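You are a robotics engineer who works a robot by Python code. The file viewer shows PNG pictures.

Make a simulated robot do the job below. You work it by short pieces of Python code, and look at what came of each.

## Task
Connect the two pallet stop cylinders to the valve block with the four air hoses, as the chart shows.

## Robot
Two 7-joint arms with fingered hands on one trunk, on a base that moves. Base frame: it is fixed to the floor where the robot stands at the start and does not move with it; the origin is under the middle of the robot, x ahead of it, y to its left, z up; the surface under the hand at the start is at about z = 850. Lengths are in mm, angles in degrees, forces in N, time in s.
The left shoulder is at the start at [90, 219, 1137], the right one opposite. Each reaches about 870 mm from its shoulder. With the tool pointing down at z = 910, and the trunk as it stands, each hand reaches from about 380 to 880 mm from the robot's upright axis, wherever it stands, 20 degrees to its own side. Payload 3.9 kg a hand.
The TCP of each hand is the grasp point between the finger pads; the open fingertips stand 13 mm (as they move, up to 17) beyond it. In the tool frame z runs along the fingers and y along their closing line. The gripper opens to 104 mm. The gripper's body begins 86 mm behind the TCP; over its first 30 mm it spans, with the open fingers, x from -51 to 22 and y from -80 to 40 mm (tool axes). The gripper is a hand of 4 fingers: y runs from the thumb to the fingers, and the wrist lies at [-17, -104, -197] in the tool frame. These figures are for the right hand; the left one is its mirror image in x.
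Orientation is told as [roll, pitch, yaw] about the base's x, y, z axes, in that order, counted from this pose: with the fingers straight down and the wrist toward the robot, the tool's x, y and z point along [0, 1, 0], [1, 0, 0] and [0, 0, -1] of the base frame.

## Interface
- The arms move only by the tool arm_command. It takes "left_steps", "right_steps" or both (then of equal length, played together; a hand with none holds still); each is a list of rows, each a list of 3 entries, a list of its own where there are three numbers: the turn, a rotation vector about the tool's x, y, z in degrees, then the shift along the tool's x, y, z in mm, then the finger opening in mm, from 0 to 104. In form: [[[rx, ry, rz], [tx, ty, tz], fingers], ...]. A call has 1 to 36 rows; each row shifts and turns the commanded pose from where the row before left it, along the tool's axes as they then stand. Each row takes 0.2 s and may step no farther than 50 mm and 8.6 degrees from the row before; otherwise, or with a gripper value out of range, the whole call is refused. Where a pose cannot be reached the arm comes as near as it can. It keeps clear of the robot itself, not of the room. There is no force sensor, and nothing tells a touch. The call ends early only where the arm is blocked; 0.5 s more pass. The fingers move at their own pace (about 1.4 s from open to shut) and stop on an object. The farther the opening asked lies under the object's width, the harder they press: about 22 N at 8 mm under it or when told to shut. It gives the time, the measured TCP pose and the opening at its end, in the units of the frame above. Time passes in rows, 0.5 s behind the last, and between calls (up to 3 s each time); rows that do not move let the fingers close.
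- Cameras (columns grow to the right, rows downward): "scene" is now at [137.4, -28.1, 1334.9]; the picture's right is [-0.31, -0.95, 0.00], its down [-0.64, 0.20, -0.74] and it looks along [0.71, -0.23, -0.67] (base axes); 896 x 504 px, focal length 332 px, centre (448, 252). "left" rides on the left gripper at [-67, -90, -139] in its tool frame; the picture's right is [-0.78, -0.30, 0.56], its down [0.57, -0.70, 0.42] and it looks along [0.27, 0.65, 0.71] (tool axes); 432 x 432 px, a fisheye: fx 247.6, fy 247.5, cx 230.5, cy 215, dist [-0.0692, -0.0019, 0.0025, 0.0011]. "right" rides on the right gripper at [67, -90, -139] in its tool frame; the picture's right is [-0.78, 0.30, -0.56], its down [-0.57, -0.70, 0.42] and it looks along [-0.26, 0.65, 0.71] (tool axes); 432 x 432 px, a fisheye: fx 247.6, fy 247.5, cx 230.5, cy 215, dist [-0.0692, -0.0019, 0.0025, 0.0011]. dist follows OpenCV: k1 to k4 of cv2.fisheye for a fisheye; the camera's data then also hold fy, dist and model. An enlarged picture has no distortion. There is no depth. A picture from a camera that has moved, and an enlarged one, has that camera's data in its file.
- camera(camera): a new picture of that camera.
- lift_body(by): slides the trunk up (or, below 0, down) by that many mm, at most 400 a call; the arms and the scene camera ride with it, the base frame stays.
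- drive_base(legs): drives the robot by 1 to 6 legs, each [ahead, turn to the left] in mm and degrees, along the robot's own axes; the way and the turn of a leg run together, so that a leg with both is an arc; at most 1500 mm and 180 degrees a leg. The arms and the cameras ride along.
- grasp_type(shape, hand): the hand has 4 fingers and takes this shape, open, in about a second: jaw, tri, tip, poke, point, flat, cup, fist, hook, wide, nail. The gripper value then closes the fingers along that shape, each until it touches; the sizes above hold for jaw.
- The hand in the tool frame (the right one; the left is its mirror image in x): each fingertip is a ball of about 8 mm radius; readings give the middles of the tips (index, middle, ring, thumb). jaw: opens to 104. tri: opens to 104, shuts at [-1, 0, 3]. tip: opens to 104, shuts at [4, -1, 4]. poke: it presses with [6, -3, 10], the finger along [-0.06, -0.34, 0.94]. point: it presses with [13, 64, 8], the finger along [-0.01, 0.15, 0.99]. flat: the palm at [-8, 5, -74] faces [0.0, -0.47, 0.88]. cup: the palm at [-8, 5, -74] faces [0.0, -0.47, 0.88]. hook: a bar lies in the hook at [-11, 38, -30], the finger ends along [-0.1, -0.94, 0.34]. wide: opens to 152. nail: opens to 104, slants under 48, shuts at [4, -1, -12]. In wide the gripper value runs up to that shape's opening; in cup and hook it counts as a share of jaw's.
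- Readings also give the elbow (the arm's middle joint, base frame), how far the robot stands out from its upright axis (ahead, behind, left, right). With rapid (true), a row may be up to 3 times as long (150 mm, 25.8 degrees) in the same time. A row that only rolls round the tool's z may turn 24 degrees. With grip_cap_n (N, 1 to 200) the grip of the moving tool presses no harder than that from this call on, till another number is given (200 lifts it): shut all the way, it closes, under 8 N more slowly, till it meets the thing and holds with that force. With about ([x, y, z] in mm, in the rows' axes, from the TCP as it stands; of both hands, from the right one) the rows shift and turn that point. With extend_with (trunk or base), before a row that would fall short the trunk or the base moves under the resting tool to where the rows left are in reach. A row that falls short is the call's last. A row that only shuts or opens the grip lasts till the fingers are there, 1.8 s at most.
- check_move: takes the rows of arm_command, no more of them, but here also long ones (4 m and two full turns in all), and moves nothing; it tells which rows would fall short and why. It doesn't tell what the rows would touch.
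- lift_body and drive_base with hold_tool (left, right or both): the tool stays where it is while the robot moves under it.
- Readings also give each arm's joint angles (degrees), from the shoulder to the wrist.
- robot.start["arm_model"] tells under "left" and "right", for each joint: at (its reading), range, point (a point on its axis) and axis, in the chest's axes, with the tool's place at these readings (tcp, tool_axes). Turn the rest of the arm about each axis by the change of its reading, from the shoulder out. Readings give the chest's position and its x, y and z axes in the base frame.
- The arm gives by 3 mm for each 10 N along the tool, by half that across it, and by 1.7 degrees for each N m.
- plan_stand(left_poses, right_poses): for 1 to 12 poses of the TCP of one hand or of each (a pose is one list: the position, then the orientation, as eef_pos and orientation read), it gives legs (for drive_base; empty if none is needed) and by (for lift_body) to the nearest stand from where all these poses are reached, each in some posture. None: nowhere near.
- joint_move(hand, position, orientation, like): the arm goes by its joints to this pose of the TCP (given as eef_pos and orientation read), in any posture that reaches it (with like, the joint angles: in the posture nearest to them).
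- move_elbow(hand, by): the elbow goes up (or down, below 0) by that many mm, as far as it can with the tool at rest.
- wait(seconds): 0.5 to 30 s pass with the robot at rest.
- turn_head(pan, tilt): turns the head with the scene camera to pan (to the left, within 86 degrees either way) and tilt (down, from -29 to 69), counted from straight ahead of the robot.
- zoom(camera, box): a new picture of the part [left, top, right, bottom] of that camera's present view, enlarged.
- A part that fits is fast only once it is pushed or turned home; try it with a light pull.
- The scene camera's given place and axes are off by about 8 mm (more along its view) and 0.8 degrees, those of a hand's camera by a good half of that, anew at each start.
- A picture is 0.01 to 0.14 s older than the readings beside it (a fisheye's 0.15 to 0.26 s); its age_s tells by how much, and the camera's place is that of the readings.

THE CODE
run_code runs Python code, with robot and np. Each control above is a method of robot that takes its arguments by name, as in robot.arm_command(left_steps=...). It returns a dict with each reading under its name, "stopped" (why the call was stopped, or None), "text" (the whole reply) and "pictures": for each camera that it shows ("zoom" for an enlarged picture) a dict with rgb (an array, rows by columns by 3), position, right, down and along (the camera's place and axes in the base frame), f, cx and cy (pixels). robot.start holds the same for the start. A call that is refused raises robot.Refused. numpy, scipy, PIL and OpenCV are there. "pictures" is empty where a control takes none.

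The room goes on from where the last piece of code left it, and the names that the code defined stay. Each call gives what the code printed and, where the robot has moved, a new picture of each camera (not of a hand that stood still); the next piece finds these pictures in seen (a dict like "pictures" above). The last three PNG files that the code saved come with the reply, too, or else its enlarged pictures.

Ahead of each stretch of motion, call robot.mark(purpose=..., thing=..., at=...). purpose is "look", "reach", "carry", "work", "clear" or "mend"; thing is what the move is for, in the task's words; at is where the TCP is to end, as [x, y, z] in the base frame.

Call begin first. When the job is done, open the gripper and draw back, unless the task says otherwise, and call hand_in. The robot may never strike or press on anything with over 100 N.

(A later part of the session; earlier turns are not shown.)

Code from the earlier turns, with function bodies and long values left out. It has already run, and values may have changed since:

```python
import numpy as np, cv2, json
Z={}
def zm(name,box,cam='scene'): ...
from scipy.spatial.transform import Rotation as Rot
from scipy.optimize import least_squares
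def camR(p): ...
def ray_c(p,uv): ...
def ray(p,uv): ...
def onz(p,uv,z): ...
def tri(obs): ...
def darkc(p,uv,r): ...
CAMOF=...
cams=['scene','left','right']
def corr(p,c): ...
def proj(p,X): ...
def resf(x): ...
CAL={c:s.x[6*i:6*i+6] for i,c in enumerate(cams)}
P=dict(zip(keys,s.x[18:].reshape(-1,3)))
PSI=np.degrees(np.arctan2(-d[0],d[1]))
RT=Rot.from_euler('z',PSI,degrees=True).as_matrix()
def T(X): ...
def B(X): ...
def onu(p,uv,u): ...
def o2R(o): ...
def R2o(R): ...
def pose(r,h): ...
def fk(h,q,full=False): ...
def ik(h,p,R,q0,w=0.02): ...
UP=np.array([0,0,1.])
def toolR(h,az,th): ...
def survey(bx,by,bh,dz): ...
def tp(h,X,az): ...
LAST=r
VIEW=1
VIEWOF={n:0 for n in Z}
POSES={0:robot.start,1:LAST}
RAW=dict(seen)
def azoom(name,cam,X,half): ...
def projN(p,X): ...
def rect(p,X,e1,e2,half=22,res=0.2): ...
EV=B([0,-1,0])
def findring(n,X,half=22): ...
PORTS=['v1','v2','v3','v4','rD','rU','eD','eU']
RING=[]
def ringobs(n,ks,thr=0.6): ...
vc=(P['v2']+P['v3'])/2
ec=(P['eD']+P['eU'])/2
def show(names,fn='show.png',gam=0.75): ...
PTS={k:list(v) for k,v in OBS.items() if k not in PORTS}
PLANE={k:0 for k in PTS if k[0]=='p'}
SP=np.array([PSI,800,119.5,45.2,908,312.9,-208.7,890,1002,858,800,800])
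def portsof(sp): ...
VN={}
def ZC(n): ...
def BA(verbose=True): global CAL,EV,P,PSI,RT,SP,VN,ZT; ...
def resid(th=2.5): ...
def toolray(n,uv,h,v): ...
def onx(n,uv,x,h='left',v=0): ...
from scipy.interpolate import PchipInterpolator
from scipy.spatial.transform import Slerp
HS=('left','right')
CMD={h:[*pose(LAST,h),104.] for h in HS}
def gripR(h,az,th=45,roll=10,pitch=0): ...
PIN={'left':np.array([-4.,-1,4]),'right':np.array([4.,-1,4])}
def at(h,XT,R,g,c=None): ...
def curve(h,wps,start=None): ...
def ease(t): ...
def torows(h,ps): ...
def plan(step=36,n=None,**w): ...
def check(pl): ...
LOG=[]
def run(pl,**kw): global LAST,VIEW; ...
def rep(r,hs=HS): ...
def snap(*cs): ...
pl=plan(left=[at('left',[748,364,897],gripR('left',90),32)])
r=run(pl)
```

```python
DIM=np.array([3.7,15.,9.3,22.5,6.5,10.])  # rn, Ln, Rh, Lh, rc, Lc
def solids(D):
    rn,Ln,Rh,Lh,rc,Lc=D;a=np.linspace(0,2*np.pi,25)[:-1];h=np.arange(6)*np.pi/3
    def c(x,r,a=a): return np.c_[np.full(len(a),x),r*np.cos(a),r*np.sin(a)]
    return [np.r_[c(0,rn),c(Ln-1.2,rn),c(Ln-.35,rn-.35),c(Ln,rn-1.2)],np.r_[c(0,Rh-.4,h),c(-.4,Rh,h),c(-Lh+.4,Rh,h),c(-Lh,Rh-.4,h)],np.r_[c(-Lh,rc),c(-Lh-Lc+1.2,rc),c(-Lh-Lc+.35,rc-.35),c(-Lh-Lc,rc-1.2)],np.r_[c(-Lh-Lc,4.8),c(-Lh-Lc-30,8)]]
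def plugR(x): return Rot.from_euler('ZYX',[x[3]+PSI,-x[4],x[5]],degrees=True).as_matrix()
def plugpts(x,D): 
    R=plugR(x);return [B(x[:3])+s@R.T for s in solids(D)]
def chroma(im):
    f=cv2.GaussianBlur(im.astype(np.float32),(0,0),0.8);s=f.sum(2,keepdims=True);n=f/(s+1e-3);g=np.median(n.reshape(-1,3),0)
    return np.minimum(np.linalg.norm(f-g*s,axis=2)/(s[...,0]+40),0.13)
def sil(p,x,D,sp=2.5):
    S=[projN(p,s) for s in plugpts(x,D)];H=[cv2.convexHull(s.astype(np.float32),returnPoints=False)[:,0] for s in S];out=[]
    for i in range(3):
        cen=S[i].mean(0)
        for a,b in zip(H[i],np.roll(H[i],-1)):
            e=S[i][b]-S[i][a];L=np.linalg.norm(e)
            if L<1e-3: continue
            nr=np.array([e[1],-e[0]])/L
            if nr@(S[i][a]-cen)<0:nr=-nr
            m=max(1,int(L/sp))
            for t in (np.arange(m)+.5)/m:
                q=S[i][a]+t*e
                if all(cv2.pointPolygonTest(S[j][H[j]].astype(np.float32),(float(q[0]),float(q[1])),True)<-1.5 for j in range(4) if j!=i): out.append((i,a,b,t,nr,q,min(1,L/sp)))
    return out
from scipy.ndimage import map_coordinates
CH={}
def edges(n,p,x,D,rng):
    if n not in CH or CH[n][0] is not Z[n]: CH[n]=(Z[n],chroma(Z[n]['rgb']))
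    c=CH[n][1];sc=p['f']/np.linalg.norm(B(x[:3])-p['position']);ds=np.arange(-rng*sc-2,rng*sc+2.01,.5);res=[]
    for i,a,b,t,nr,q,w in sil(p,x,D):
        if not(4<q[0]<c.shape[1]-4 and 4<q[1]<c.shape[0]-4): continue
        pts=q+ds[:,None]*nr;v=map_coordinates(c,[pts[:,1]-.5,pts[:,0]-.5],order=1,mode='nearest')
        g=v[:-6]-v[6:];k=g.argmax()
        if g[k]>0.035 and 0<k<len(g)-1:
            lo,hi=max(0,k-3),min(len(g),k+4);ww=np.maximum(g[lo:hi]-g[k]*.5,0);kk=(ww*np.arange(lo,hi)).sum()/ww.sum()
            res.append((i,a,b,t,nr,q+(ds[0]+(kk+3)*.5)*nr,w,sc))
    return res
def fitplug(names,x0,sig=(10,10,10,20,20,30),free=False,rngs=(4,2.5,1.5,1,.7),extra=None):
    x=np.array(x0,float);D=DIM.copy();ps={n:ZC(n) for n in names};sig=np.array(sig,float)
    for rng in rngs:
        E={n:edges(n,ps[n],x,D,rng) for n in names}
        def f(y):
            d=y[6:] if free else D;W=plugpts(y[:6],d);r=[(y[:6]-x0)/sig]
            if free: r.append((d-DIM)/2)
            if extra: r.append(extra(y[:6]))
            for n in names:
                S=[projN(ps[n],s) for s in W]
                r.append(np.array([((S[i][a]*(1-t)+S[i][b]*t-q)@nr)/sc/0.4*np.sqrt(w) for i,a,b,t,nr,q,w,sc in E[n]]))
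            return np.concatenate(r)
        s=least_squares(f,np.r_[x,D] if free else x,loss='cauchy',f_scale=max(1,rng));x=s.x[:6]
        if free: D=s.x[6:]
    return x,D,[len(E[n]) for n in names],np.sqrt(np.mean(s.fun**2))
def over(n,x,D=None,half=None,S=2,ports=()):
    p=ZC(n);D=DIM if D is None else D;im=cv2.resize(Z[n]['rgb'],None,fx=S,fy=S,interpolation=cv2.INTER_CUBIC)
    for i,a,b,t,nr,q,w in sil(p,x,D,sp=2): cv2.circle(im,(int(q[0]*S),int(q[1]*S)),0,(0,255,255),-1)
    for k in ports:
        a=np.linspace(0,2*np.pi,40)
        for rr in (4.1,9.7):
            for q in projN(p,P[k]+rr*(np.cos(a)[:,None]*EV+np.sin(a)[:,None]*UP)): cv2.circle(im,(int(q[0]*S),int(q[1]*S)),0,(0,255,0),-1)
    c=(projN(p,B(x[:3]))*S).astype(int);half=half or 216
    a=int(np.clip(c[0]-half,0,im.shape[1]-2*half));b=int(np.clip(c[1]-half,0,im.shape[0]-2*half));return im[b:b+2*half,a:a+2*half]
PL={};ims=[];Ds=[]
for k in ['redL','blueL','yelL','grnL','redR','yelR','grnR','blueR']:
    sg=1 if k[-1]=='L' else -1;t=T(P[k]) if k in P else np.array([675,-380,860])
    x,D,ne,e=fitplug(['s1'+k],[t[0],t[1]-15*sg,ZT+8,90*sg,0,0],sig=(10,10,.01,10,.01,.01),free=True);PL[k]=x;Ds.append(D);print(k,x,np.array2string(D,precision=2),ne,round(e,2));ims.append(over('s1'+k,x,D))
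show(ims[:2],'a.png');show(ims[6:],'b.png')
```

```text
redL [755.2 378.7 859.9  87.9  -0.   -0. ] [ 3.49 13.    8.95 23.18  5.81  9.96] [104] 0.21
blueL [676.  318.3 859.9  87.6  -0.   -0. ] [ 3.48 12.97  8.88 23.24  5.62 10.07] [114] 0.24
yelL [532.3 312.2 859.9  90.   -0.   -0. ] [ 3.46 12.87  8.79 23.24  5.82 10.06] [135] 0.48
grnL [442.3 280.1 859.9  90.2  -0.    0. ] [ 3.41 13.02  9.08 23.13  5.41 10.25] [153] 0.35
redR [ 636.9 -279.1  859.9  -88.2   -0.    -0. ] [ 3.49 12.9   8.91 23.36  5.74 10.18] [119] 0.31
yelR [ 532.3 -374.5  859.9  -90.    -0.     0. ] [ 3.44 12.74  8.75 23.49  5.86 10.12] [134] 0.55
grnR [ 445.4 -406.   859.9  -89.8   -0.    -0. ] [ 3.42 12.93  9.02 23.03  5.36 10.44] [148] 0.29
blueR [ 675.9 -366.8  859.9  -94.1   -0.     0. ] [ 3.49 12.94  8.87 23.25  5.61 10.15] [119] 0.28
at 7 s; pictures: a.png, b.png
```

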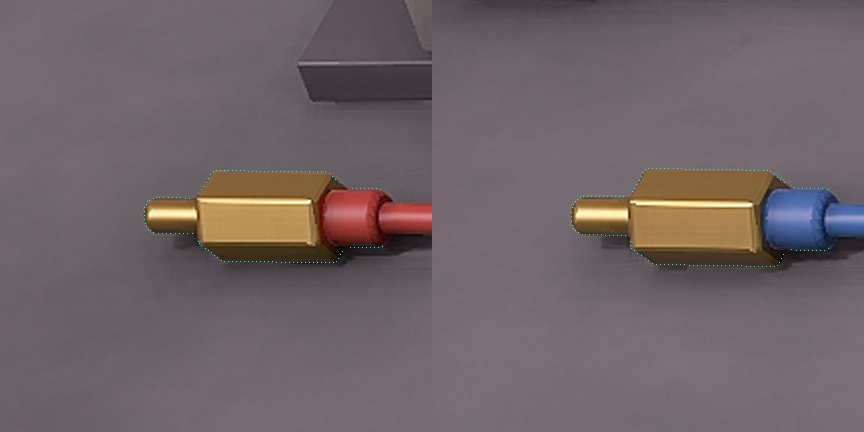

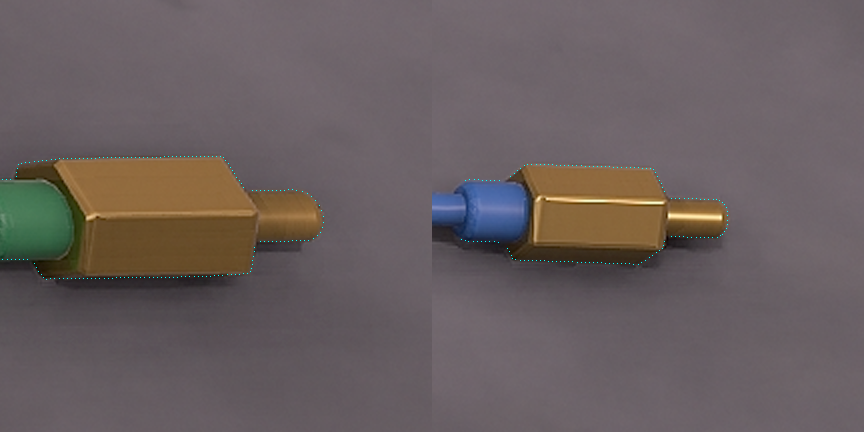

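```python
DIM=np.array([3.5,13.,8.95,23.2,5.75,10.])
def ndir(x): return T(plugR(x)[:,0])
def hexc(x): return x[:3]-11.6*ndir(x)
views={'redL':['L1','ll1','s1redL','l2red'],'blueL':['L1','ll1','s1blueL','l2blue'],'yelL':['L2','ll2','s1yelL'],'grnL':['L2','ll2','s1grnL'],'redR':['R1','rr1','s1redR'],'yelR':['R2','rr2','s1yelR'],'grnR':['R2','rr2','s1grnR'],'blueR':['R1','s1blueR']}
ims=[]
for k,ns in views.items():
    PTS.pop(k,None);PLANE.pop(k,None);PTS['h'+k]=[];PLANE['h'+k]=7.7;P['h'+k]=B(hexc(PL[k]))
    for n in ns:
        x,D,ne,e=fitplug([n],PL[k],sig=(5,5,5,1,1,2));PTS['h'+k].append((n,projN(ZC(n),B(hexc(x)))));print(k,n,x-PL[k],ne,round(e,2))
        if n[:2]=='l2': ims.append(over(n,x,S=1))
show(ims,'a.png')
s=BA();resid()
for k in views: print(k,T(P['h'+k]))
```

```text
redL L1 [ 0.3  0.1 -0.3 -0.1 -0.1 -0.5] [140] 0.22
redL ll1 [-2.4 -1.9  4.7 -0.4 -0.  -4.4] [68] 0.45
redL s1redL [-0.3 -0.2  0.2 -0.1 -0.1 -0.2] [104] 0.19
redL l2red [ 2.6 -0.1 -2.4  0.3  0.4 -0.1] [159] 0.29
blueL L1 [ 2.5  1.4 -2.2  0.   0.  -0.5] [149] 0.27
blueL ll1 [ 0.1  0.7 -0.6 -0.4  0.   0.9] [83] 0.46
blueL s1blueL [ 1.9  1.1 -1.7 -0.  -0.  -0.6] [114] 0.26
blueL l2blue [ 1.7 -0.1 -3.2  0.   1.1 -0.7] [167] 0.52
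yelL L2 [ 3.   2.3 -3.6 -0.  -0.2 -2.1] [149] 0.63
yelL ll2 [-0.6 -0.2  1.2  1.1 -0.   0.1] [37] 0.37
yelL s1yelL [ 1.   0.7 -1.2 -0.1 -0.2 -2.2] [133] 0.5
grnL L2 [ 2.1  1.9 -3.3  0.1 -0.4  2.7] [170] 0.49
grnL ll2 [ 0.2  0.1  1.9  0.1 -0.  -2.2] [45] 0.37
grnL s1grnL [ 1.6  1.5 -2.4  0.  -0.3  2.3] [150] 0.46
redR R1 [ 0.2  0.1 -0.1  0.2 -0.2  0.7] [120] 0.28
redR rr1 [-0.7  0.3  0.7  0.7 -0.  -0.4] [77] 0.37
redR s1redR [ 0.   0.1 -0.   0.1 -0.1  0.5] [120] 0.3
yelR R2 [ 1.6 -1.2 -1.8  0.1 -0.3  3.2] [139] 0.63
yelR rr2 [-1.2  1.8  4.   0.7  0.2 -7.6] [52] 0.57
yelR s1yelR [ 1.3 -1.  -1.5  0.2 -0.4  2.5] [134] 0.59
grnR R2 [ 2.3 -2.9 -3.4  0.1 -0.4 -1.2] [151] 0.42
grnR rr2 [-0.3  1.1  2.4 -0.1 -0.4  0.2] [53] 0.25
grnR s1grnR [ 1.3 -1.7 -2.   0.2 -0.5 -1.3] [146] 0.45
blueR R1 [ 1.4 -0.7 -1.1  0.3 -0.1  0.7] [117] 0.3
blueR s1blueR [ 1.9 -1.2 -1.7 -0.  -0.1  1. ] [117] 0.29
rms 0.4131202911430288 max 3.012977095342985
scene [-0.52  4.21 -7.02  0.01 -0.05  0.48] [1.78 1.87 2.04 0.11 0.12 0.1 ]
left [-0.37  0.36 12.05  0.16  0.23  0.19] [1.41 1.8  1.49 0.11 0.12 0.09]
right [ 0.25  1.23 -6.59 -0.2   0.02 -0.09] [1.75 1.72 1.88 0.12 0.11 0.1 ]
SP [ -11.03  804.53  123.28   45.91  899.3   319.01 -210.01  881.28  995.04  849.16  804.72  804.52]
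sd [0.14 2.11 1.9  0.11 1.44 1.81 2.31 1.48 1.33 1.56 2.12 2.11]
redL [757.  369.2 856.7]
blueL [677.3 308.5 856.8]
yelL [533.6 302.5 856.9]
grnL [443.5 270.5 856.8]
redR [ 637.9 -267.3  856.9]
yelR [ 533.5 -363.   856.9]
grnR [ 446.3 -395.   856.8]
blueR [ 678.4 -355.6  856.9]
at 7 s; pictures: a.png
```

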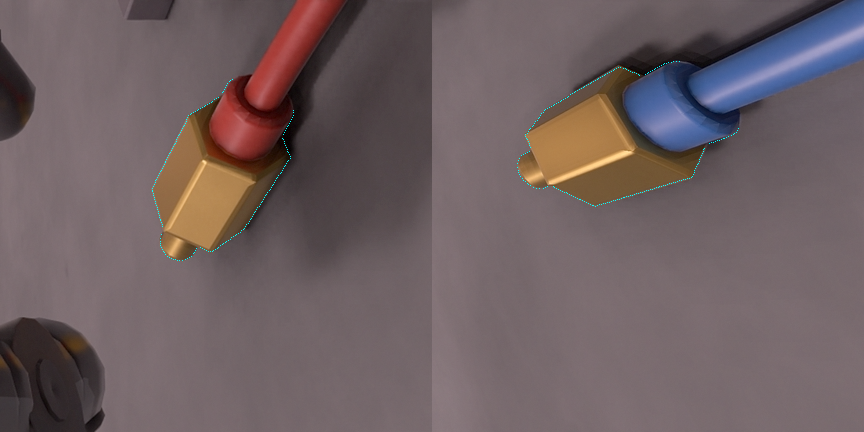

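```python
PL={k:np.r_[T(P['h'+k])+11.6*ndir(PL[k]),PL[k][3:]] for k in PL}
p,R=pose(LAST,'left');tips=[p+R@np.array(LAST['left_fingertips'][i]) for i in (0,3)];print([T(t) for t in tips])
azoom('l2f','left',(tips[0]+tips[1])/2,62)
def tipover(n,h,r=None,S=2,im=None):
    r=r or LAST;p,R=pose(r,h);c=ZC(n);im=cv2.resize(Z[n]['rgb'],None,fx=S,fy=S,interpolation=cv2.INTER_CUBIC) if im is None else im
    for i in (0,3):
        X=p+R@np.array(r[h+'_fingertips'][i]);d=X-c['position'];d/=np.linalg.norm(d);e1=np.cross(d,UP);e1/=np.linalg.norm(e1);e2=np.cross(d,e1);a=np.linspace(0,2*np.pi,60)[:,None]
        for q in projN(c,X+8*(np.cos(a)*e1+np.sin(a)*e2)): cv2.circle(im,(int(q[0]*S),int(q[1]*S)),1,(0,255,0),-1)
        for q in projN(c,X-np.arange(0,15,2)[:,None]*UP): cv2.circle(im,(int(q[0]*S),int(q[1]*S)),1,(255,255,0),-1)
    return im
show([tipover('l2f','left')],'a.png',0.6)
```

```text
[array([772.3, 362.4, 898.1]), array([723.5, 368. , 896.5])]
at 7 s; pictures: a.png
```

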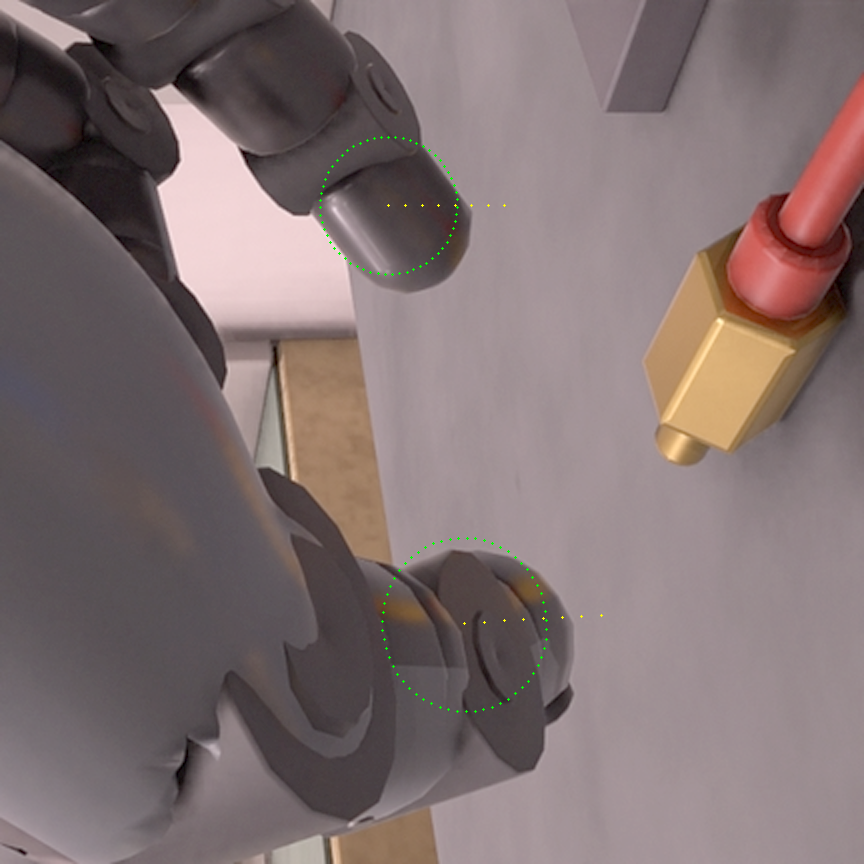

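```python
Rg=gripR('left',92,roll=9)
pl=plan(step=12,left=[at('left',[757,366,878],Rg,31),at('left',[758.3,366.2,859.8],Rg,30)])
robot.mark(purpose='reach',thing='red hose, left plug',at=list(pl['left'][-1][0]))
r=run(pl);RAW.update(r['pictures'])
azoom('l3f','left',P['hredL'],62);show([tipover('l3f','left')],'a.png',0.6)
```

```text
t 8.8 stopped None chest z 1122.1
  left pinchT [756.6 367.1 860.9] err [-1.6  0.9  1.1] rot [ 0.19  0.21 -0.04] w 30.5 tips [-8.7, 21.7, 3.7] [0.6, -24.0, 2.4] q [57.5, 46.7, -67.6, 68.4, 11.2, -68.9, 44.5] elb [ 319.5  371.7 1040.4]
at 9 s; pictures: scene, left, a.png
```

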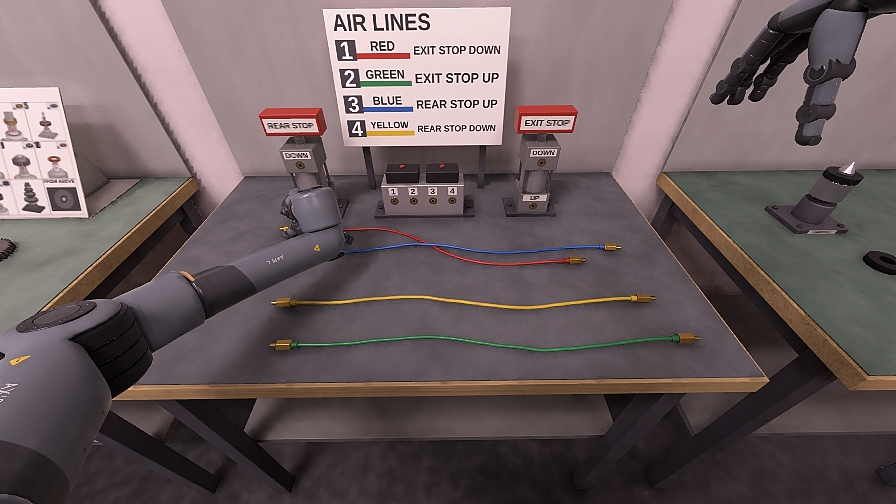

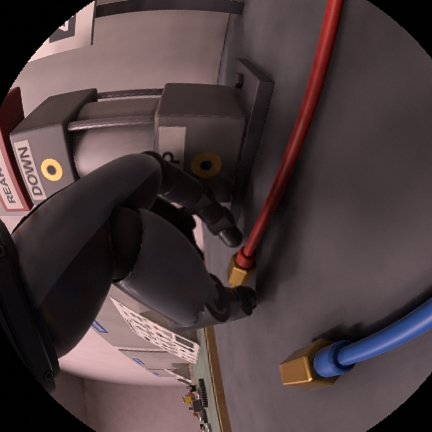

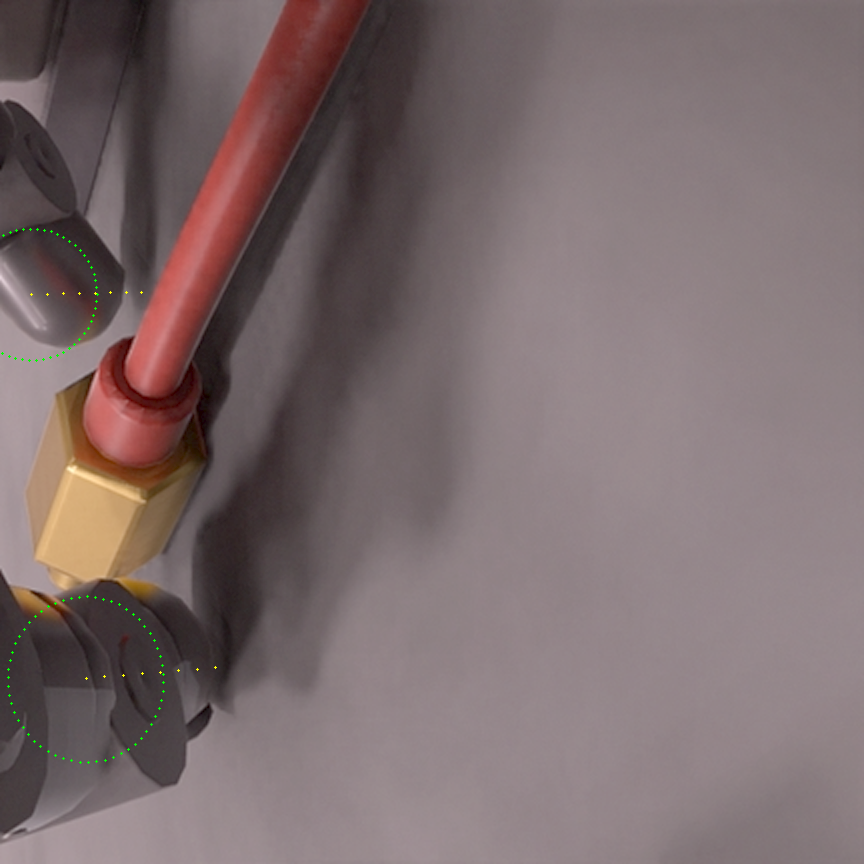

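```python
def hold(h,gs): return [[CMD[h][0],CMD[h][1],g] for g in gs]
r=run({'left':hold('left',[20,0])});RAW.update(r['pictures'])
azoom('l4f','left',P['hredL'],50);azoom('s4f','scene',P['hredL'],42)
show([tipover('l4f','left')],'a.png',0.6);show(['s4f'],'b.png')
for v in (2,3,4):
    rr=POSES[v];p,R=pose(rr,'left');c=rr['pictures']['left'];print(v,R.T@(c['position']-p),np.array2string((R.T@camR(c)).T.ravel(),precision=4),T(p),T(c['position']))
```

```text
t 10.3 stopped None chest z 1122.1
  left pinchT [756.8 366.7 860.7] err [-1.5  0.5  0.9] rot [-0.    0.1  -0.17] w 17.0 tips [-8.2, 13.2, 2.8] [1.3, -14.9, 1.7] q [57.5, 46.8, -67.6, 68.5, 11.2, -68.9, 44.6] elb [ 318.2  371.9 1040. ]
Traceback (most recent call last):
  File "code26", line 7, in <module>
    rr=POSES[v];p,R=pose(rr,'left');c=rr['pictures']['left'];print(v,R.T@(c['position']-p),np.array2string((R.T@camR(c)).T.ravel(),precision=4),T(p),T(c['position']))
                                      ~~~~~~~~~~~~~~^^^^^^^^
KeyError: 'left'
at 10 s; pictures: scene, left, a.png, b.png
```

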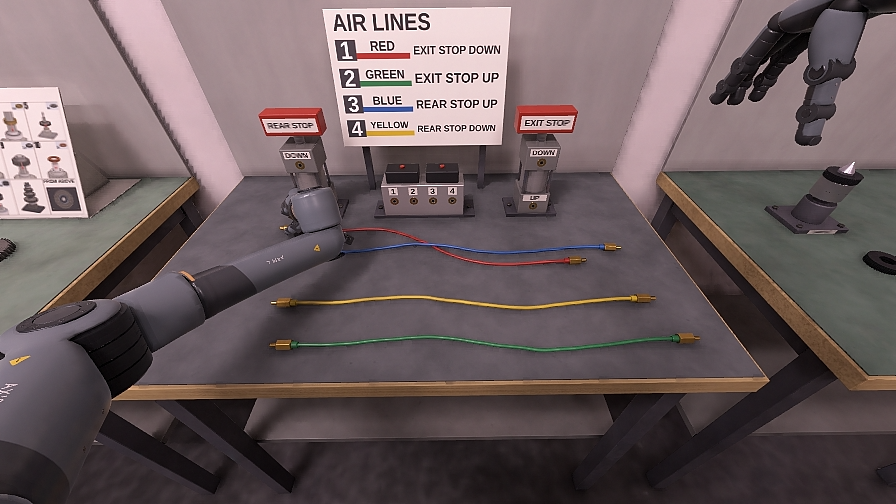

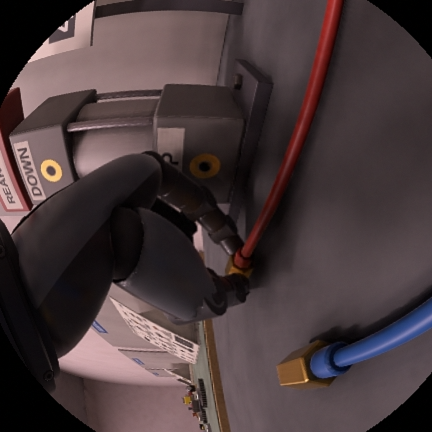

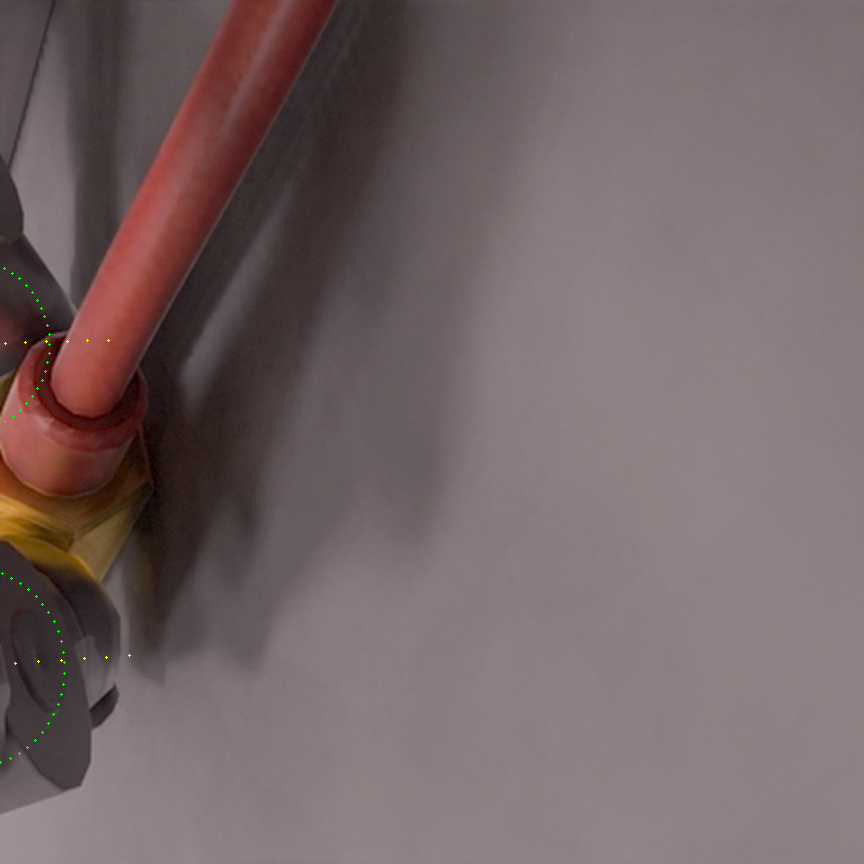

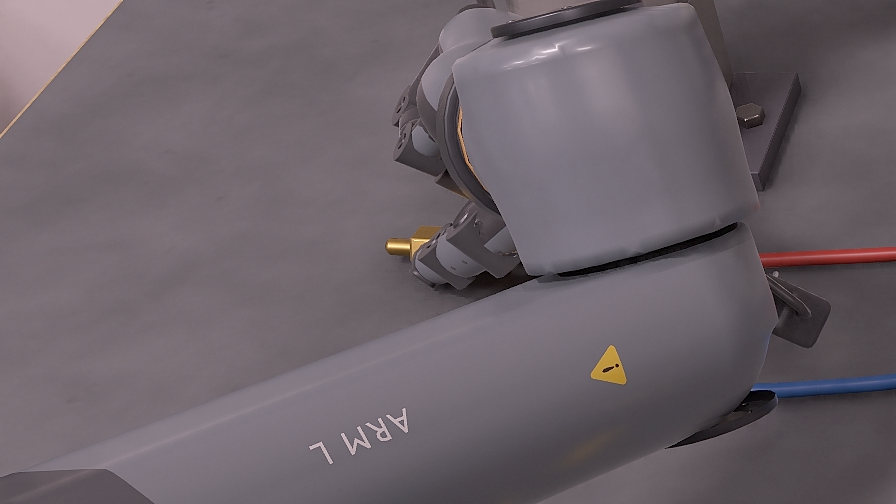

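```python
snap()
azoom('l4f','left',P['hredL'],45)
show([tipover('l4f','left')],'a.png',0.6)
for n,v in (('l2f',2),('l3f',3),('l4f',4)):
    rr=POSES[v];p,R=pose(rr,'left');c=Z[n];print(v,R.T@(c['position']-p),np.array2string((R.T@camR(c)).T.ravel(),precision=4),T(p),T(c['position']))
x,D,ne,e=fitplug(['l4f','s4f'],PL['redL'],sig=(3,3,3,5,5,20));print(x,PL['redL'],ne,e);show([over('l4f',x),over('s4f',x)],'b.png')
```

```text
2 [ -67.2  -91.3 -138.3] [-0.7772 -0.2952  0.5557  0.5711 -0.7019  0.4257  0.2644  0.6482  0.7141] [747.6 365.9 903.3] [649.6 220.3 937.2]
3 [ -69.4  -89.5 -138.1] [-0.7772 -0.2968  0.5549  0.5721 -0.7006  0.4266  0.2621  0.649   0.7142] [756.8 367.1 866.6] [666.  217.1 900.4]
4 [ -69.9  -89.3 -138. ] [-0.776  -0.2974  0.5562  0.5727 -0.7018  0.4238  0.2643  0.6474  0.7149] [756.9 366.7 866.4] [666.  216.8 900.2]
[762.5 383.3 854.5  80.8   0.5  -1.3] [757.5 380.7 856.7  87.9  -0.   -0. ] [85, 38] 0.6885060855227814
at 10 s; pictures: a.png, b.png
```

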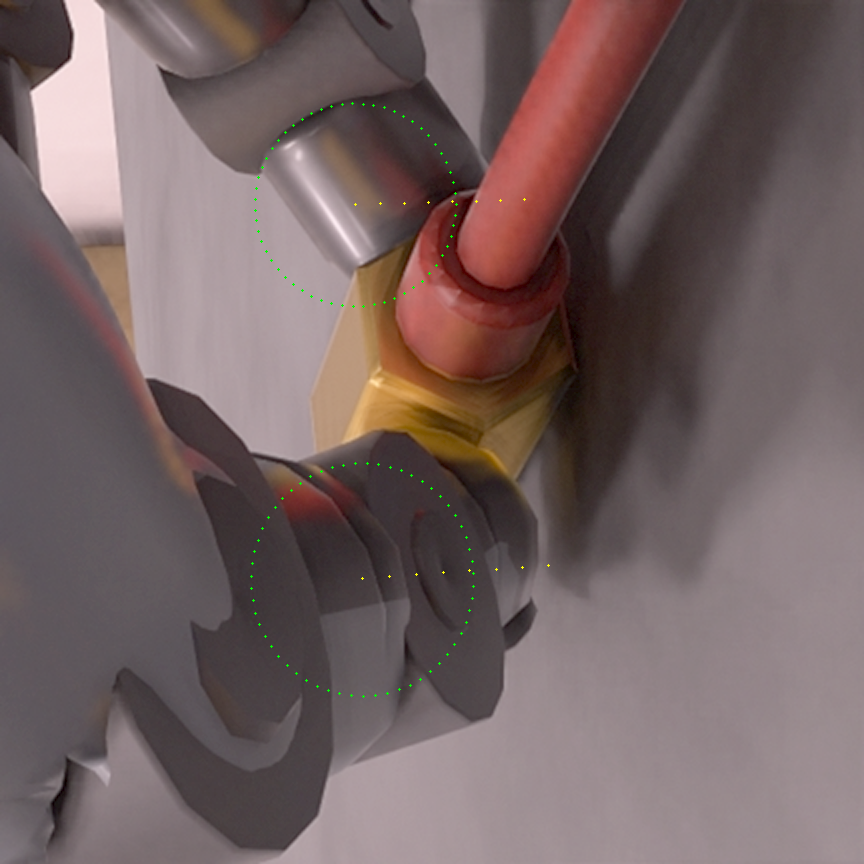

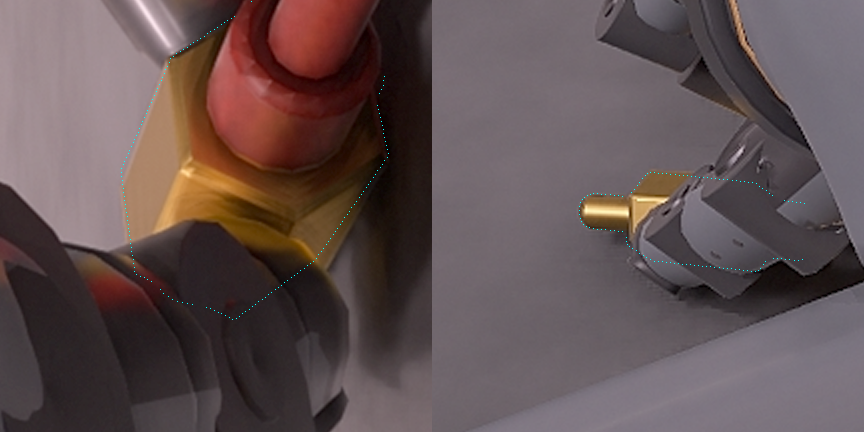

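```python
import inspect
src=inspect.getsource(BA) if False else None
SIGV=np.array([1.2,1.2,1.2,.1,.1,.1])
def BA(verbose=True):
    global CAL,VN,SP,P,PSI,RT,ZT,EV
    ks=list(PTS);names=set([n for n,k,uv in RING]+[n for k in ks for n,uv in PTS[k]])
    vs=sorted(set((CAMOF[n],VIEWOF[n]) for n in names))
    x0=np.r_[np.concatenate([CAL[c] for c in cams]),SP,np.concatenate([VN.get(v,np.zeros(6)) for v in vs]),np.concatenate([P[k] if k in P else tri([(ZC(n),uv) for n,uv in PTS[k]])[0] for k in ks])]
    nv=len(vs);base={n:(np.array(Z[n]['position'],float),camR(Z[n])) for n in names}
    def un(x): return {c:x[6*i:6*i+6] for i,c in enumerate(cams)},x[18:30],dict(zip(vs,x[30:30+6*nv].reshape(-1,6))),dict(zip(ks,x[30+6*nv:].reshape(-1,3)))
    def f(x):
        C,sp,vn,Q=un(x);po=portsof(sp);r=[C['scene']/[4,4,7,.5,.5,.5],C['left']/[2.5,2.5,8,.3,.3,.3],C['right']/[2.5,2.5,8,.3,.3,.3],(sp[10:12]-sp[1])/0.5,[(sp[9]-850)/1.0]]
        cc=np.array([C[v[0]]+vn[v] for v in vs]);dRs=Rot.from_rotvec(np.radians(cc[:,3:])).as_matrix();D={v:(cc[i,:3],dRs[i]) for i,v in enumerate(vs)}
        for v in vs: r.append(vn[v]/SIGV)
        def pr(n,X):
            o,R=base[n];t,dR=D[(CAMOF[n],VIEWOF[n])];c=dR.T@(R.T@(X-o)-t);z=Z[n];return np.array([z['cx']+z['f']*c[0]/c[2],z['cy']+z['f']*c[1]/c[2]]),z['f']/c[2]
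        for n,k,uv in RING: q,sc=pr(n,po[k]);r.append((q-uv)/max(0.4,0.1*sc))
        for k in ks:
            for n,uv in PTS[k]: q,sc=pr(n,Q[k]);r.append((q-uv)/(max(0.7,0.2*sc) if k[0]=='h' else 1.5))
            if k in PLANE: r.append([(Q[k][2]-sp[9]-PLANE[k])/(0.3 if PLANE[k] else 0.2)])
        return np.concatenate(r)
    s=least_squares(f,x0,loss='soft_l1',f_scale=2,x_scale='jac');CAL,SP,vn,Q=un(s.x);VN.update(vn);P.update(Q);P.update(portsof(SP));PSI=SP[0];ZT=SP[9]
    RT=Rot.from_euler('z',PSI,degrees=True).as_matrix();EV=B([0,-1,0])
    sd=np.sqrt(np.diag(np.linalg.inv(s.jac.T@s.jac)))
    if verbose:
        print('rms %.2f max %.1f'%(np.sqrt(np.mean(s.fun**2)),np.abs(s.fun).max()))
        for i,c in enumerate(cams): print(c,np.array2string(CAL[c],precision=2),np.array2string(sd[6*i:6*i+6],precision=2))
        print('SP',np.array2string(SP,precision=2));print('sd',np.array2string(sd[18:30],precision=2))
    return s
azoom('l4U','left',P['rU'],45);azoom('l4D','left',P['rD'],45);ringobs('l4U',['rU']);ringobs('l4D',['rD'])
azoom('l4blue','left',P['hblueL'],60);x,D,ne,e=fitplug(['l4blue'],PL['blueL'],sig=(5,5,5,1,1,2));PTS['hblueL'].append(('l4blue',projN(ZC('l4blue'),B(hexc(x)))));print(x,ne,e)
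azoom('s4v','scene',vc,42);ringobs('s4v',PORTS[:4]);azoom('s4e','scene',ec,42);ringobs('s4e',['eD','eU'])
s=BA();print({k:np.round(v,2).tolist() for k,v in VN.items()})
x,D,ne,e=fitplug(['l4f','s4f'],PL['redL'],sig=(3,3,3,10,5,20));print(x,ne,e);XIN=x
print('solenoid',T(tri([(ZC('s1v'),(420,78)),(ZC('l1v'),(131,162))])[0]),T(tri([(ZC('s1v'),(655,76)),(ZC('l1v'),(302,37)),(ZC('r1v'),(387,270))])[0]),'block edge',T(tri([(ZC('s1v'),(194,160)),(ZC('l1v'),(17,291)),(ZC('r1v'),(157,142))])[0]))
zm('s4k',[262,180,322,214]);CAMOF['s4k']='scene';VIEWOF['s4k']=VIEW;show(['s4k'],'a.png',.6)
```

```text
l4U rU [237.5 235.8] 0.89 [-0.1  1.7]
l4D rD [296.3 255.9] 0.92 [-0.4  1.3]
[677.2 321.4 854.7  87.5   0.5   0. ] [115] 0.3747198036908129
s4v v1 [274.2 266.4] 0.96 [ 0.  -0.1]
s4v v2 [389.9 265. ] 0.93 [ 0.  -0.1]
s4v v3 [505.6 263.7] 0.96 [-0.  -0.1]
s4v v4 [621.2 262.4] 0.96 [-0.  -0.1]
s4e eD [479.1 130.2] 0.93 [ 0.  -0.1]
s4e eU [427.9 390.6] 0.96 [ 0.  -0.2]
rms 0.35 max 1.6
scene [-1.22  3.2  -5.99 -0.   -0.06  0.46] [1.88 1.78 2.46 0.09 0.12 0.1 ]
left [-1.32 -0.11 12.78  0.11  0.22  0.21] [1.15 1.87 1.82 0.13 0.11 0.09]
right [ 0.21 -0.06 -5.87 -0.19 -0.01 -0.11] [1.86 1.8  2.17 0.12 0.12 0.12]
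SP [ -11.01  805.2   123.74   45.87  899.61  319.24 -209.26  881.63  995.31  849.64  805.3   805.18]
sd [0.14 2.26 2.01 0.12 0.91 2.03 2.28 0.92 0.87 0.91 2.26 2.26]
{('left', 0): [0.75, 0.08, 0.71, -0.02, 0.03, -0.04], ('left', 1): [-0.34, -0.64, -0.4, 0.04, 0.01, -0.02], ('left', 2): [0.33, 0.5, -0.06, 0.01, 0.04, 0.05], ('right', 0): [0.53, 0.54, -0.29, -0.03, 0.0, 0.01], ('right', 1): [-0.47, -0.55, 0.16, 0.01, -0.0, -0.02], ('scene', 0): [-0.17, 0.16, -0.03, 0.01, -0.0, 0.0], ('scene', 1): [0.05, 0.1, -0.16, -0.0, 0.0, 0.01], ('left', 4): [-1.1, 0.02, 0.0, -0.02, -0.06, 0.03], ('scene', 4): [0.01, 0.01, 0.03, -0.01, -0.0, 0.0]}
[760.3 381.2 857.4  84.3   0.1   0.5] [93, 42] 0.39375779856152726
solenoid [800.1  61.5 977.7] [810.6 -28.7 970.6] block edge [805.1 148.9 940.2]
at 10 s; pictures: a.png
```

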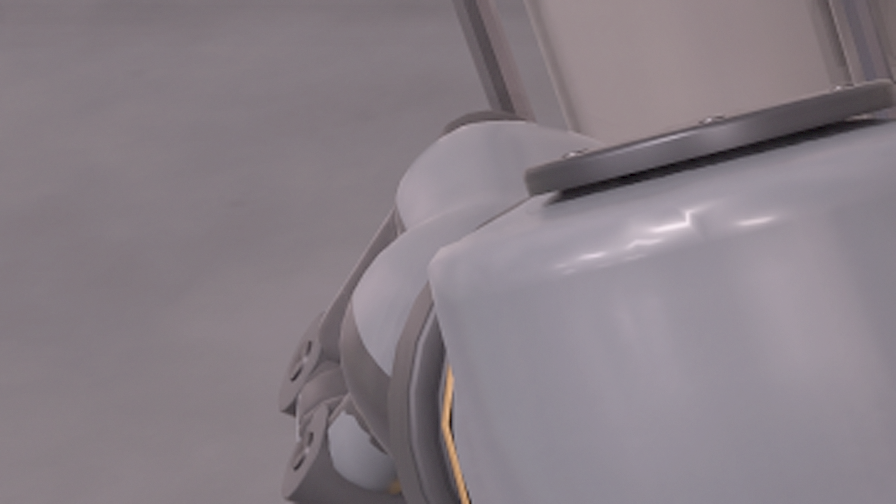

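```python
Rp=plugR(np.r_[XIN[:5],0]);op=B(XIN[:3]);p,R=pose(LAST,'left')
for xx in (38,42,46):
  for uv in [(302,362),(302,455),(282,405),(284,492)]:
    X=onx('s4k',uv,xx,'left',4);print(xx,uv,X,'plug frame',Rp.T@(p+R@X-op))
print('pinch',Rp.T@(p+R@PIN['left']-op))
for t in LAST['left_fingertips']: print(Rp.T@(p+R@np.array(t)-op))
for X in [(51,40,-86),(51,40,-129),(51,-80,-86),(-67,-90,-139),(17,-104,-197)]: print(X,Rp.T@(p+R@np.array(X)-op))
```

```text
38 (302, 362) [ 38.   21.3 -30.8] plug frame [ -8.  -10.9  60.3]
38 (302, 455) [ 38.  -17.6 -54.7] plug frame [-30.2  27.5  71.1]
38 (282, 405) [ 38.   13.3 -28.8] plug frame [-7.7 -3.1 57.7]
38 (284, 492) [ 38.  -23.6 -52.5] plug frame [-29.4  33.4  68.6]
42 (302, 362) [ 42.    1.4 -52. ] plug frame [-23.    9.7  74.9]
42 (302, 455) [ 42.  -36.1 -75.1] plug frame [-44.4  46.8  85.3]
42 (282, 405) [ 42.   -6.4 -50.1] plug frame [-22.7  17.2  72.4]
42 (284, 492) [ 42.  -41.9 -73. ] plug frame [-43.7  52.5  82.9]
46 (302, 362) [ 46.  -18.5 -73.2] plug frame [-38.   30.3  89.5]
46 (302, 455) [ 46.  -54.7 -95.5] plug frame [-58.6  66.1  99.5]
46 (282, 405) [ 46.  -26.  -71.4] plug frame [-37.7  37.6  87. ]
46 (284, 492) [ 46.  -60.3 -93.5] plug frame [-57.9  71.5  97.2]
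pinch [-15.    1.9   3.3]
[-16.9 -12.8   3.4]
[-47.3   8.   53.8]
[-39.7  15.5  71.6]
[-14.8  16.6   6.4]
(51, 40, -86) [-36.1 -25.8 110.9]
(51, 40, -129) [-66.8 -25.1 141. ]
(51, -80, -86) [-51.7  91.8  92.4]
(-67, -90, -139) [-172.    78.7   45.7]
(17, -104, -197) [-157.5  110.2  142.7]
at 10 s; pictures: none, as the robot has not moved
```

```python
GR={}
def setgrip(h,x,pR=None):
    p,R=pR or CMD[h][:2];GR[h]=(R.T@(B(x[:3])-p),R.T@plugR(np.r_[x[:5],0]),x[5])
def plugat(h,XT,az,pitch=0,roll=0,g=0):
    o,Rr,_=GR[h];R=plugR([0,0,0,az,pitch,roll])@Rr.T;return [B(XT)-R@o,R,g]
def plugnow(h,pR=None):
    p,R=pR or CMD[h][:2];o,Rr,ro=GR[h];e=Rot.from_matrix(RT.T@R@Rr).as_euler('ZYX',degrees=True);return np.r_[T(p+R@o),e[0],-e[1],e[2]+ro]
setgrip('left',XIN,pose(LAST,'left'))
v1=T(P['v1'])
pl=plan(step=26,left=[plugat('left',[752,378,885],82),plugat('left',[738,290,915],55),plugat('left',[748,160,910],14),plugat('left',v1+[-25,0,0],0)])
print(len(pl['left']));check(pl)
```

```text
25
every row is in reach
left fingertips at the last pose, as now bent (base frame): [[770.0, -36.0, 903.0], [745.0, -10.0, 954.0], [753.0, -4.0, 972.0], [778.0, -8.0, 906.0]]
at 10 s; pictures: scene
```

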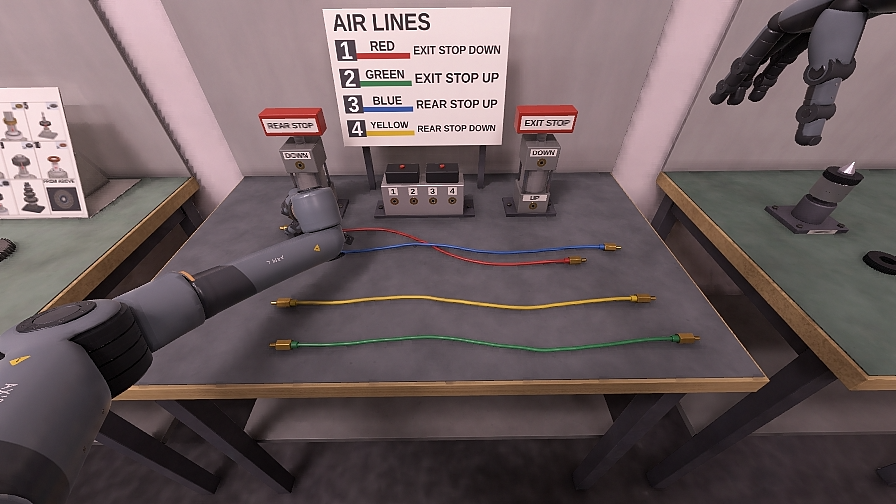

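```python
robot.mark(purpose='carry',thing='red hose, left plug to valve port 1',at=list(pl['left'][-1][0]))
r=run(pl)
```

```text
t 15.8 stopped None chest z 1120.5
  left pinchT [765.6 124.4 903.1] err [ 0.4 -1.2  0.2] rot [ 0.1  -0.08 -0.02] w 0.0 tips [-6.0, -8.4, -1.2] [4.9, 3.6, -1.2] q [88.9, 57.5, -108.9, 85.3, 59.6, 4.7, -8.6] elb [ 327.9  377.3 1172.7]
at 16 s; pictures: scene, left
```

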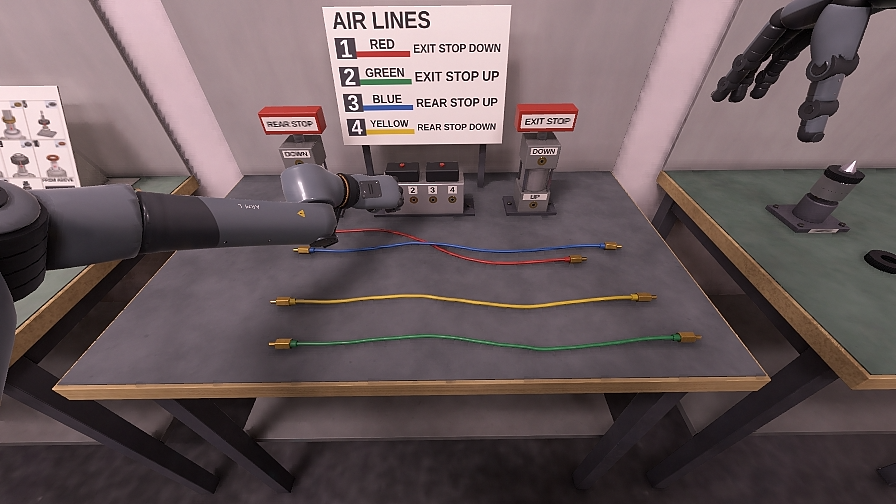

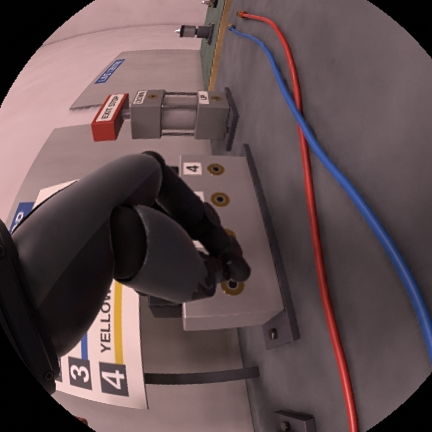

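```python
snap()
azoom('r5red','right',P['hredL'],25);azoom('s5red','scene',P['hredL'],42);show(['r5red'],'a.png');show(['s5red'],'b.png')
zm('l5f',[170,200,290,320],'left');CAMOF['l5f']='left';VIEWOF['l5f']=VIEW;show([tipover('l5f','left')],'c.png',.6)
```

```text
at 16 s; pictures: a.png, b.png, c.png
```

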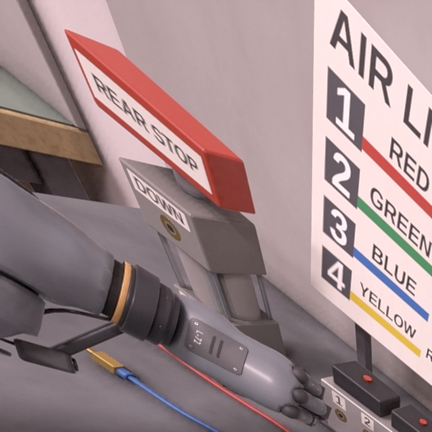

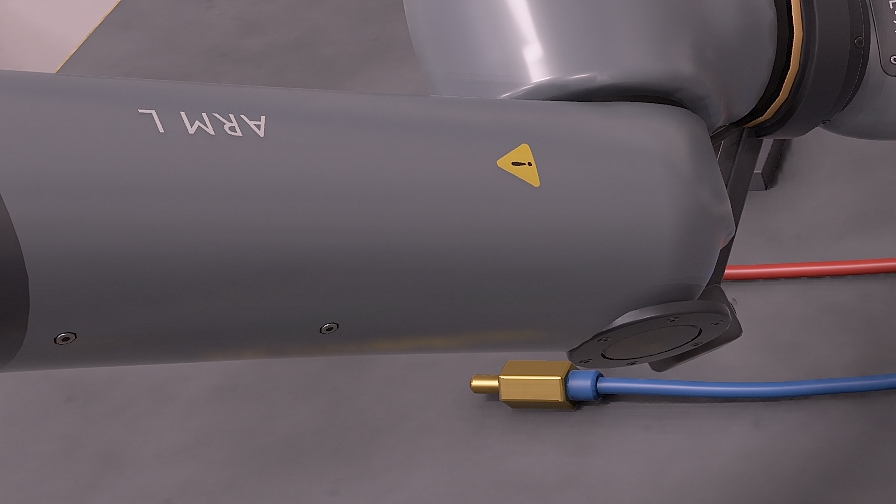

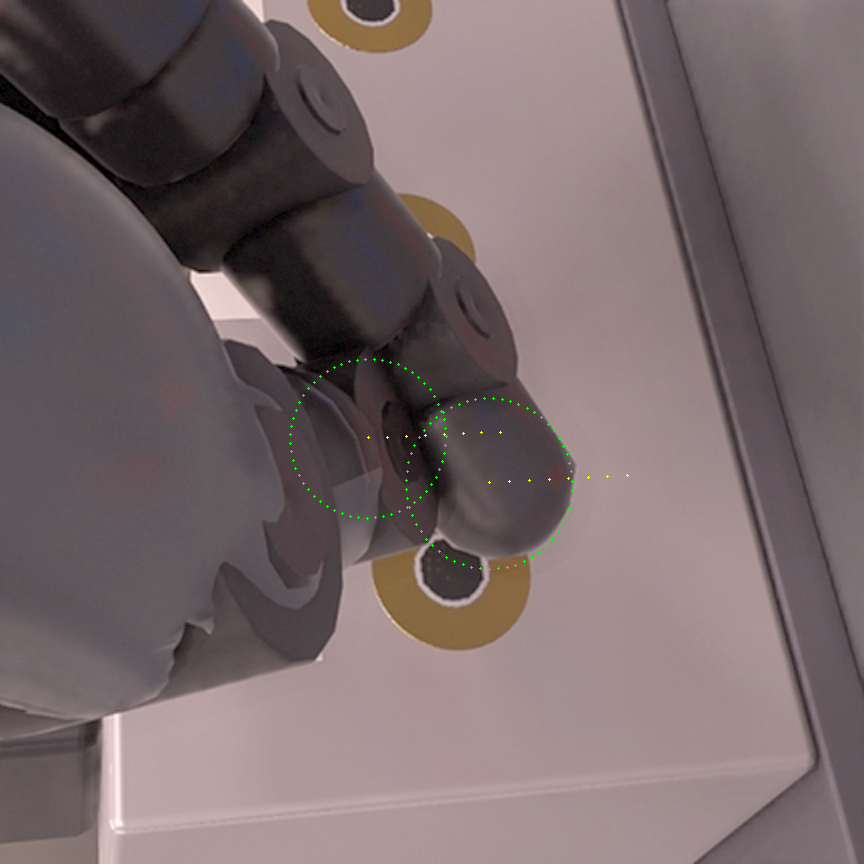

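```python
azoom('l5v','left',(P['v3']+P['v4'])/2,40);ringobs('l5v',['v3','v4']);ringobs('l5f',['v1'],thr=2)
azoom('l5e','left',ec,36);ringobs('l5e',['eD','eU'])
s=BA();print({k:np.round(v,2).tolist() for k,v in VN.items()})
rr=POSES[5];p,R=pose(rr,'left');c=Z['l5f'];print(R.T@(c['position']-p))
for v,n,cm in ((2,'l2f',LOG[0]),(4,'l4f',LOG[2]),(5,'l5f',LOG[3])):
    c=ZC(n);p,R=pose(POSES[v],'left');print(v,'cam in read tool',R.T@(c['position']-p),'in cmd tool',cm['left'][1].T@(c['position']-cm['left'][0]))
show([tipover('l5f','left',S=1),'l5v'],'a.png')
```

```text
l5v v3 [237.8 299.7] 0.97 [1.6 1.3]
l5v v4 [215. 141.] 0.94 [1.7 1.2]
l5f v1 [226.  286.4] 0.67 [1.1 1.6]
l5e eD [114.5 243.9] 0.94 [2.4 0.5]
l5e eU [398.7 276.7] 0.93 [3.1 0.7]
rms 0.36 max 1.5
scene [-1.34  3.7  -6.97 -0.01 -0.01  0.5 ] [1.63 1.4  1.93 0.09 0.12 0.1 ]
left [-1.56  0.02 12.04  0.09  0.27  0.26] [0.99 1.04 1.06 0.12 0.09 0.07]
right [ 0.21  0.65 -6.64 -0.22 -0.   -0.08] [1.61 1.42 1.77 0.12 0.12 0.11]
SP [ -11.05  804.58  124.     45.9   899.48  319.58 -209.23  881.58  995.3   849.59  804.61  804.46]
sd [0.13 1.09 1.7  0.11 0.9  1.77 1.92 0.91 0.86 0.9  1.12 1.12]
{('left', 0): [0.88, 0.03, 0.91, -0.02, 0.03, -0.04], ('left', 1): [-0.08, -0.7, -0.35, 0.06, 0.01, -0.02], ('left', 2): [0.5, 0.46, 0.05, 0.02, 0.06, 0.02], ('right', 0): [0.44, 0.53, -0.35, -0.04, 0.0, 0.01], ('right', 1): [-0.39, -0.37, 0.21, 0.01, -0.01, -0.02], ('scene', 0): [-0.11, 0.15, -0.04, 0.01, -0.0, 0.01], ('scene', 1): [-0.01, 0.09, -0.15, -0.0, 0.0, 0.01], ('left', 4): [-0.84, -0.01, 0.09, -0.02, -0.06, 0.0], ('scene', 4): [0.0, 0.06, 0.01, -0.01, -0.0, 0.0], ('left', 5): [-0.84, 0.21, -0.44, -0.03, -0.01, 0.07]}
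[ -67.4  -90.4 -138.5]
2 cam in read tool [ -63.   -83.4 -130. ] in cmd tool [ -62.5  -82.6 -130.6]
4 cam in read tool [ -64.8  -80.7 -130.7] in cmd tool [ -63.3  -82.3 -131. ]
5 cam in read tool [ -62.4  -82.3 -131.4] in cmd tool [ -62.3  -81.  -131.2]
at 16 s; pictures: a.png
```

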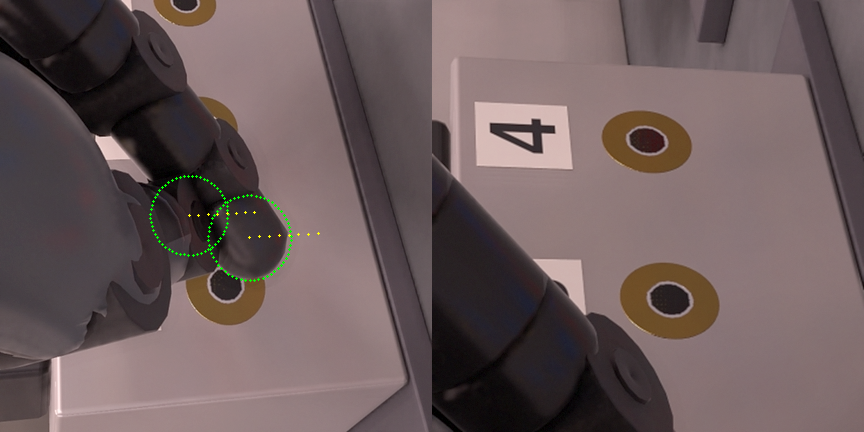

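```python
Rg=gripR('left',97,roll=6)
pl=plan(step=38,left=[at('left',[735,200,925],gripR('left',35,roll=8),30),at('left',[735,325,915],gripR('left',80,roll=7),30),at('left',[750,364,885],Rg,30)])
print(len(pl['left']))
robot.mark(purpose='mend',thing='red hose, left plug',at=list(pl['left'][-1][0]))
r=run(pl)
```

```text
17
t 20.1 stopped None chest z 1125.3
  left pinchT [750.2 365.3 887.2] err [0.2 1.3 2.2] rot [-0.11  0.09  0.14] w 27.8 tips [-8.1, 22.4, 4.8] [0.5, -23.8, 2.7] q [60.9, 45.7, -66.6, 68.0, 16.2, -76.4, 41.7] elb [ 324.2  362.3 1048.2]
at 20 s; pictures: scene, left
```

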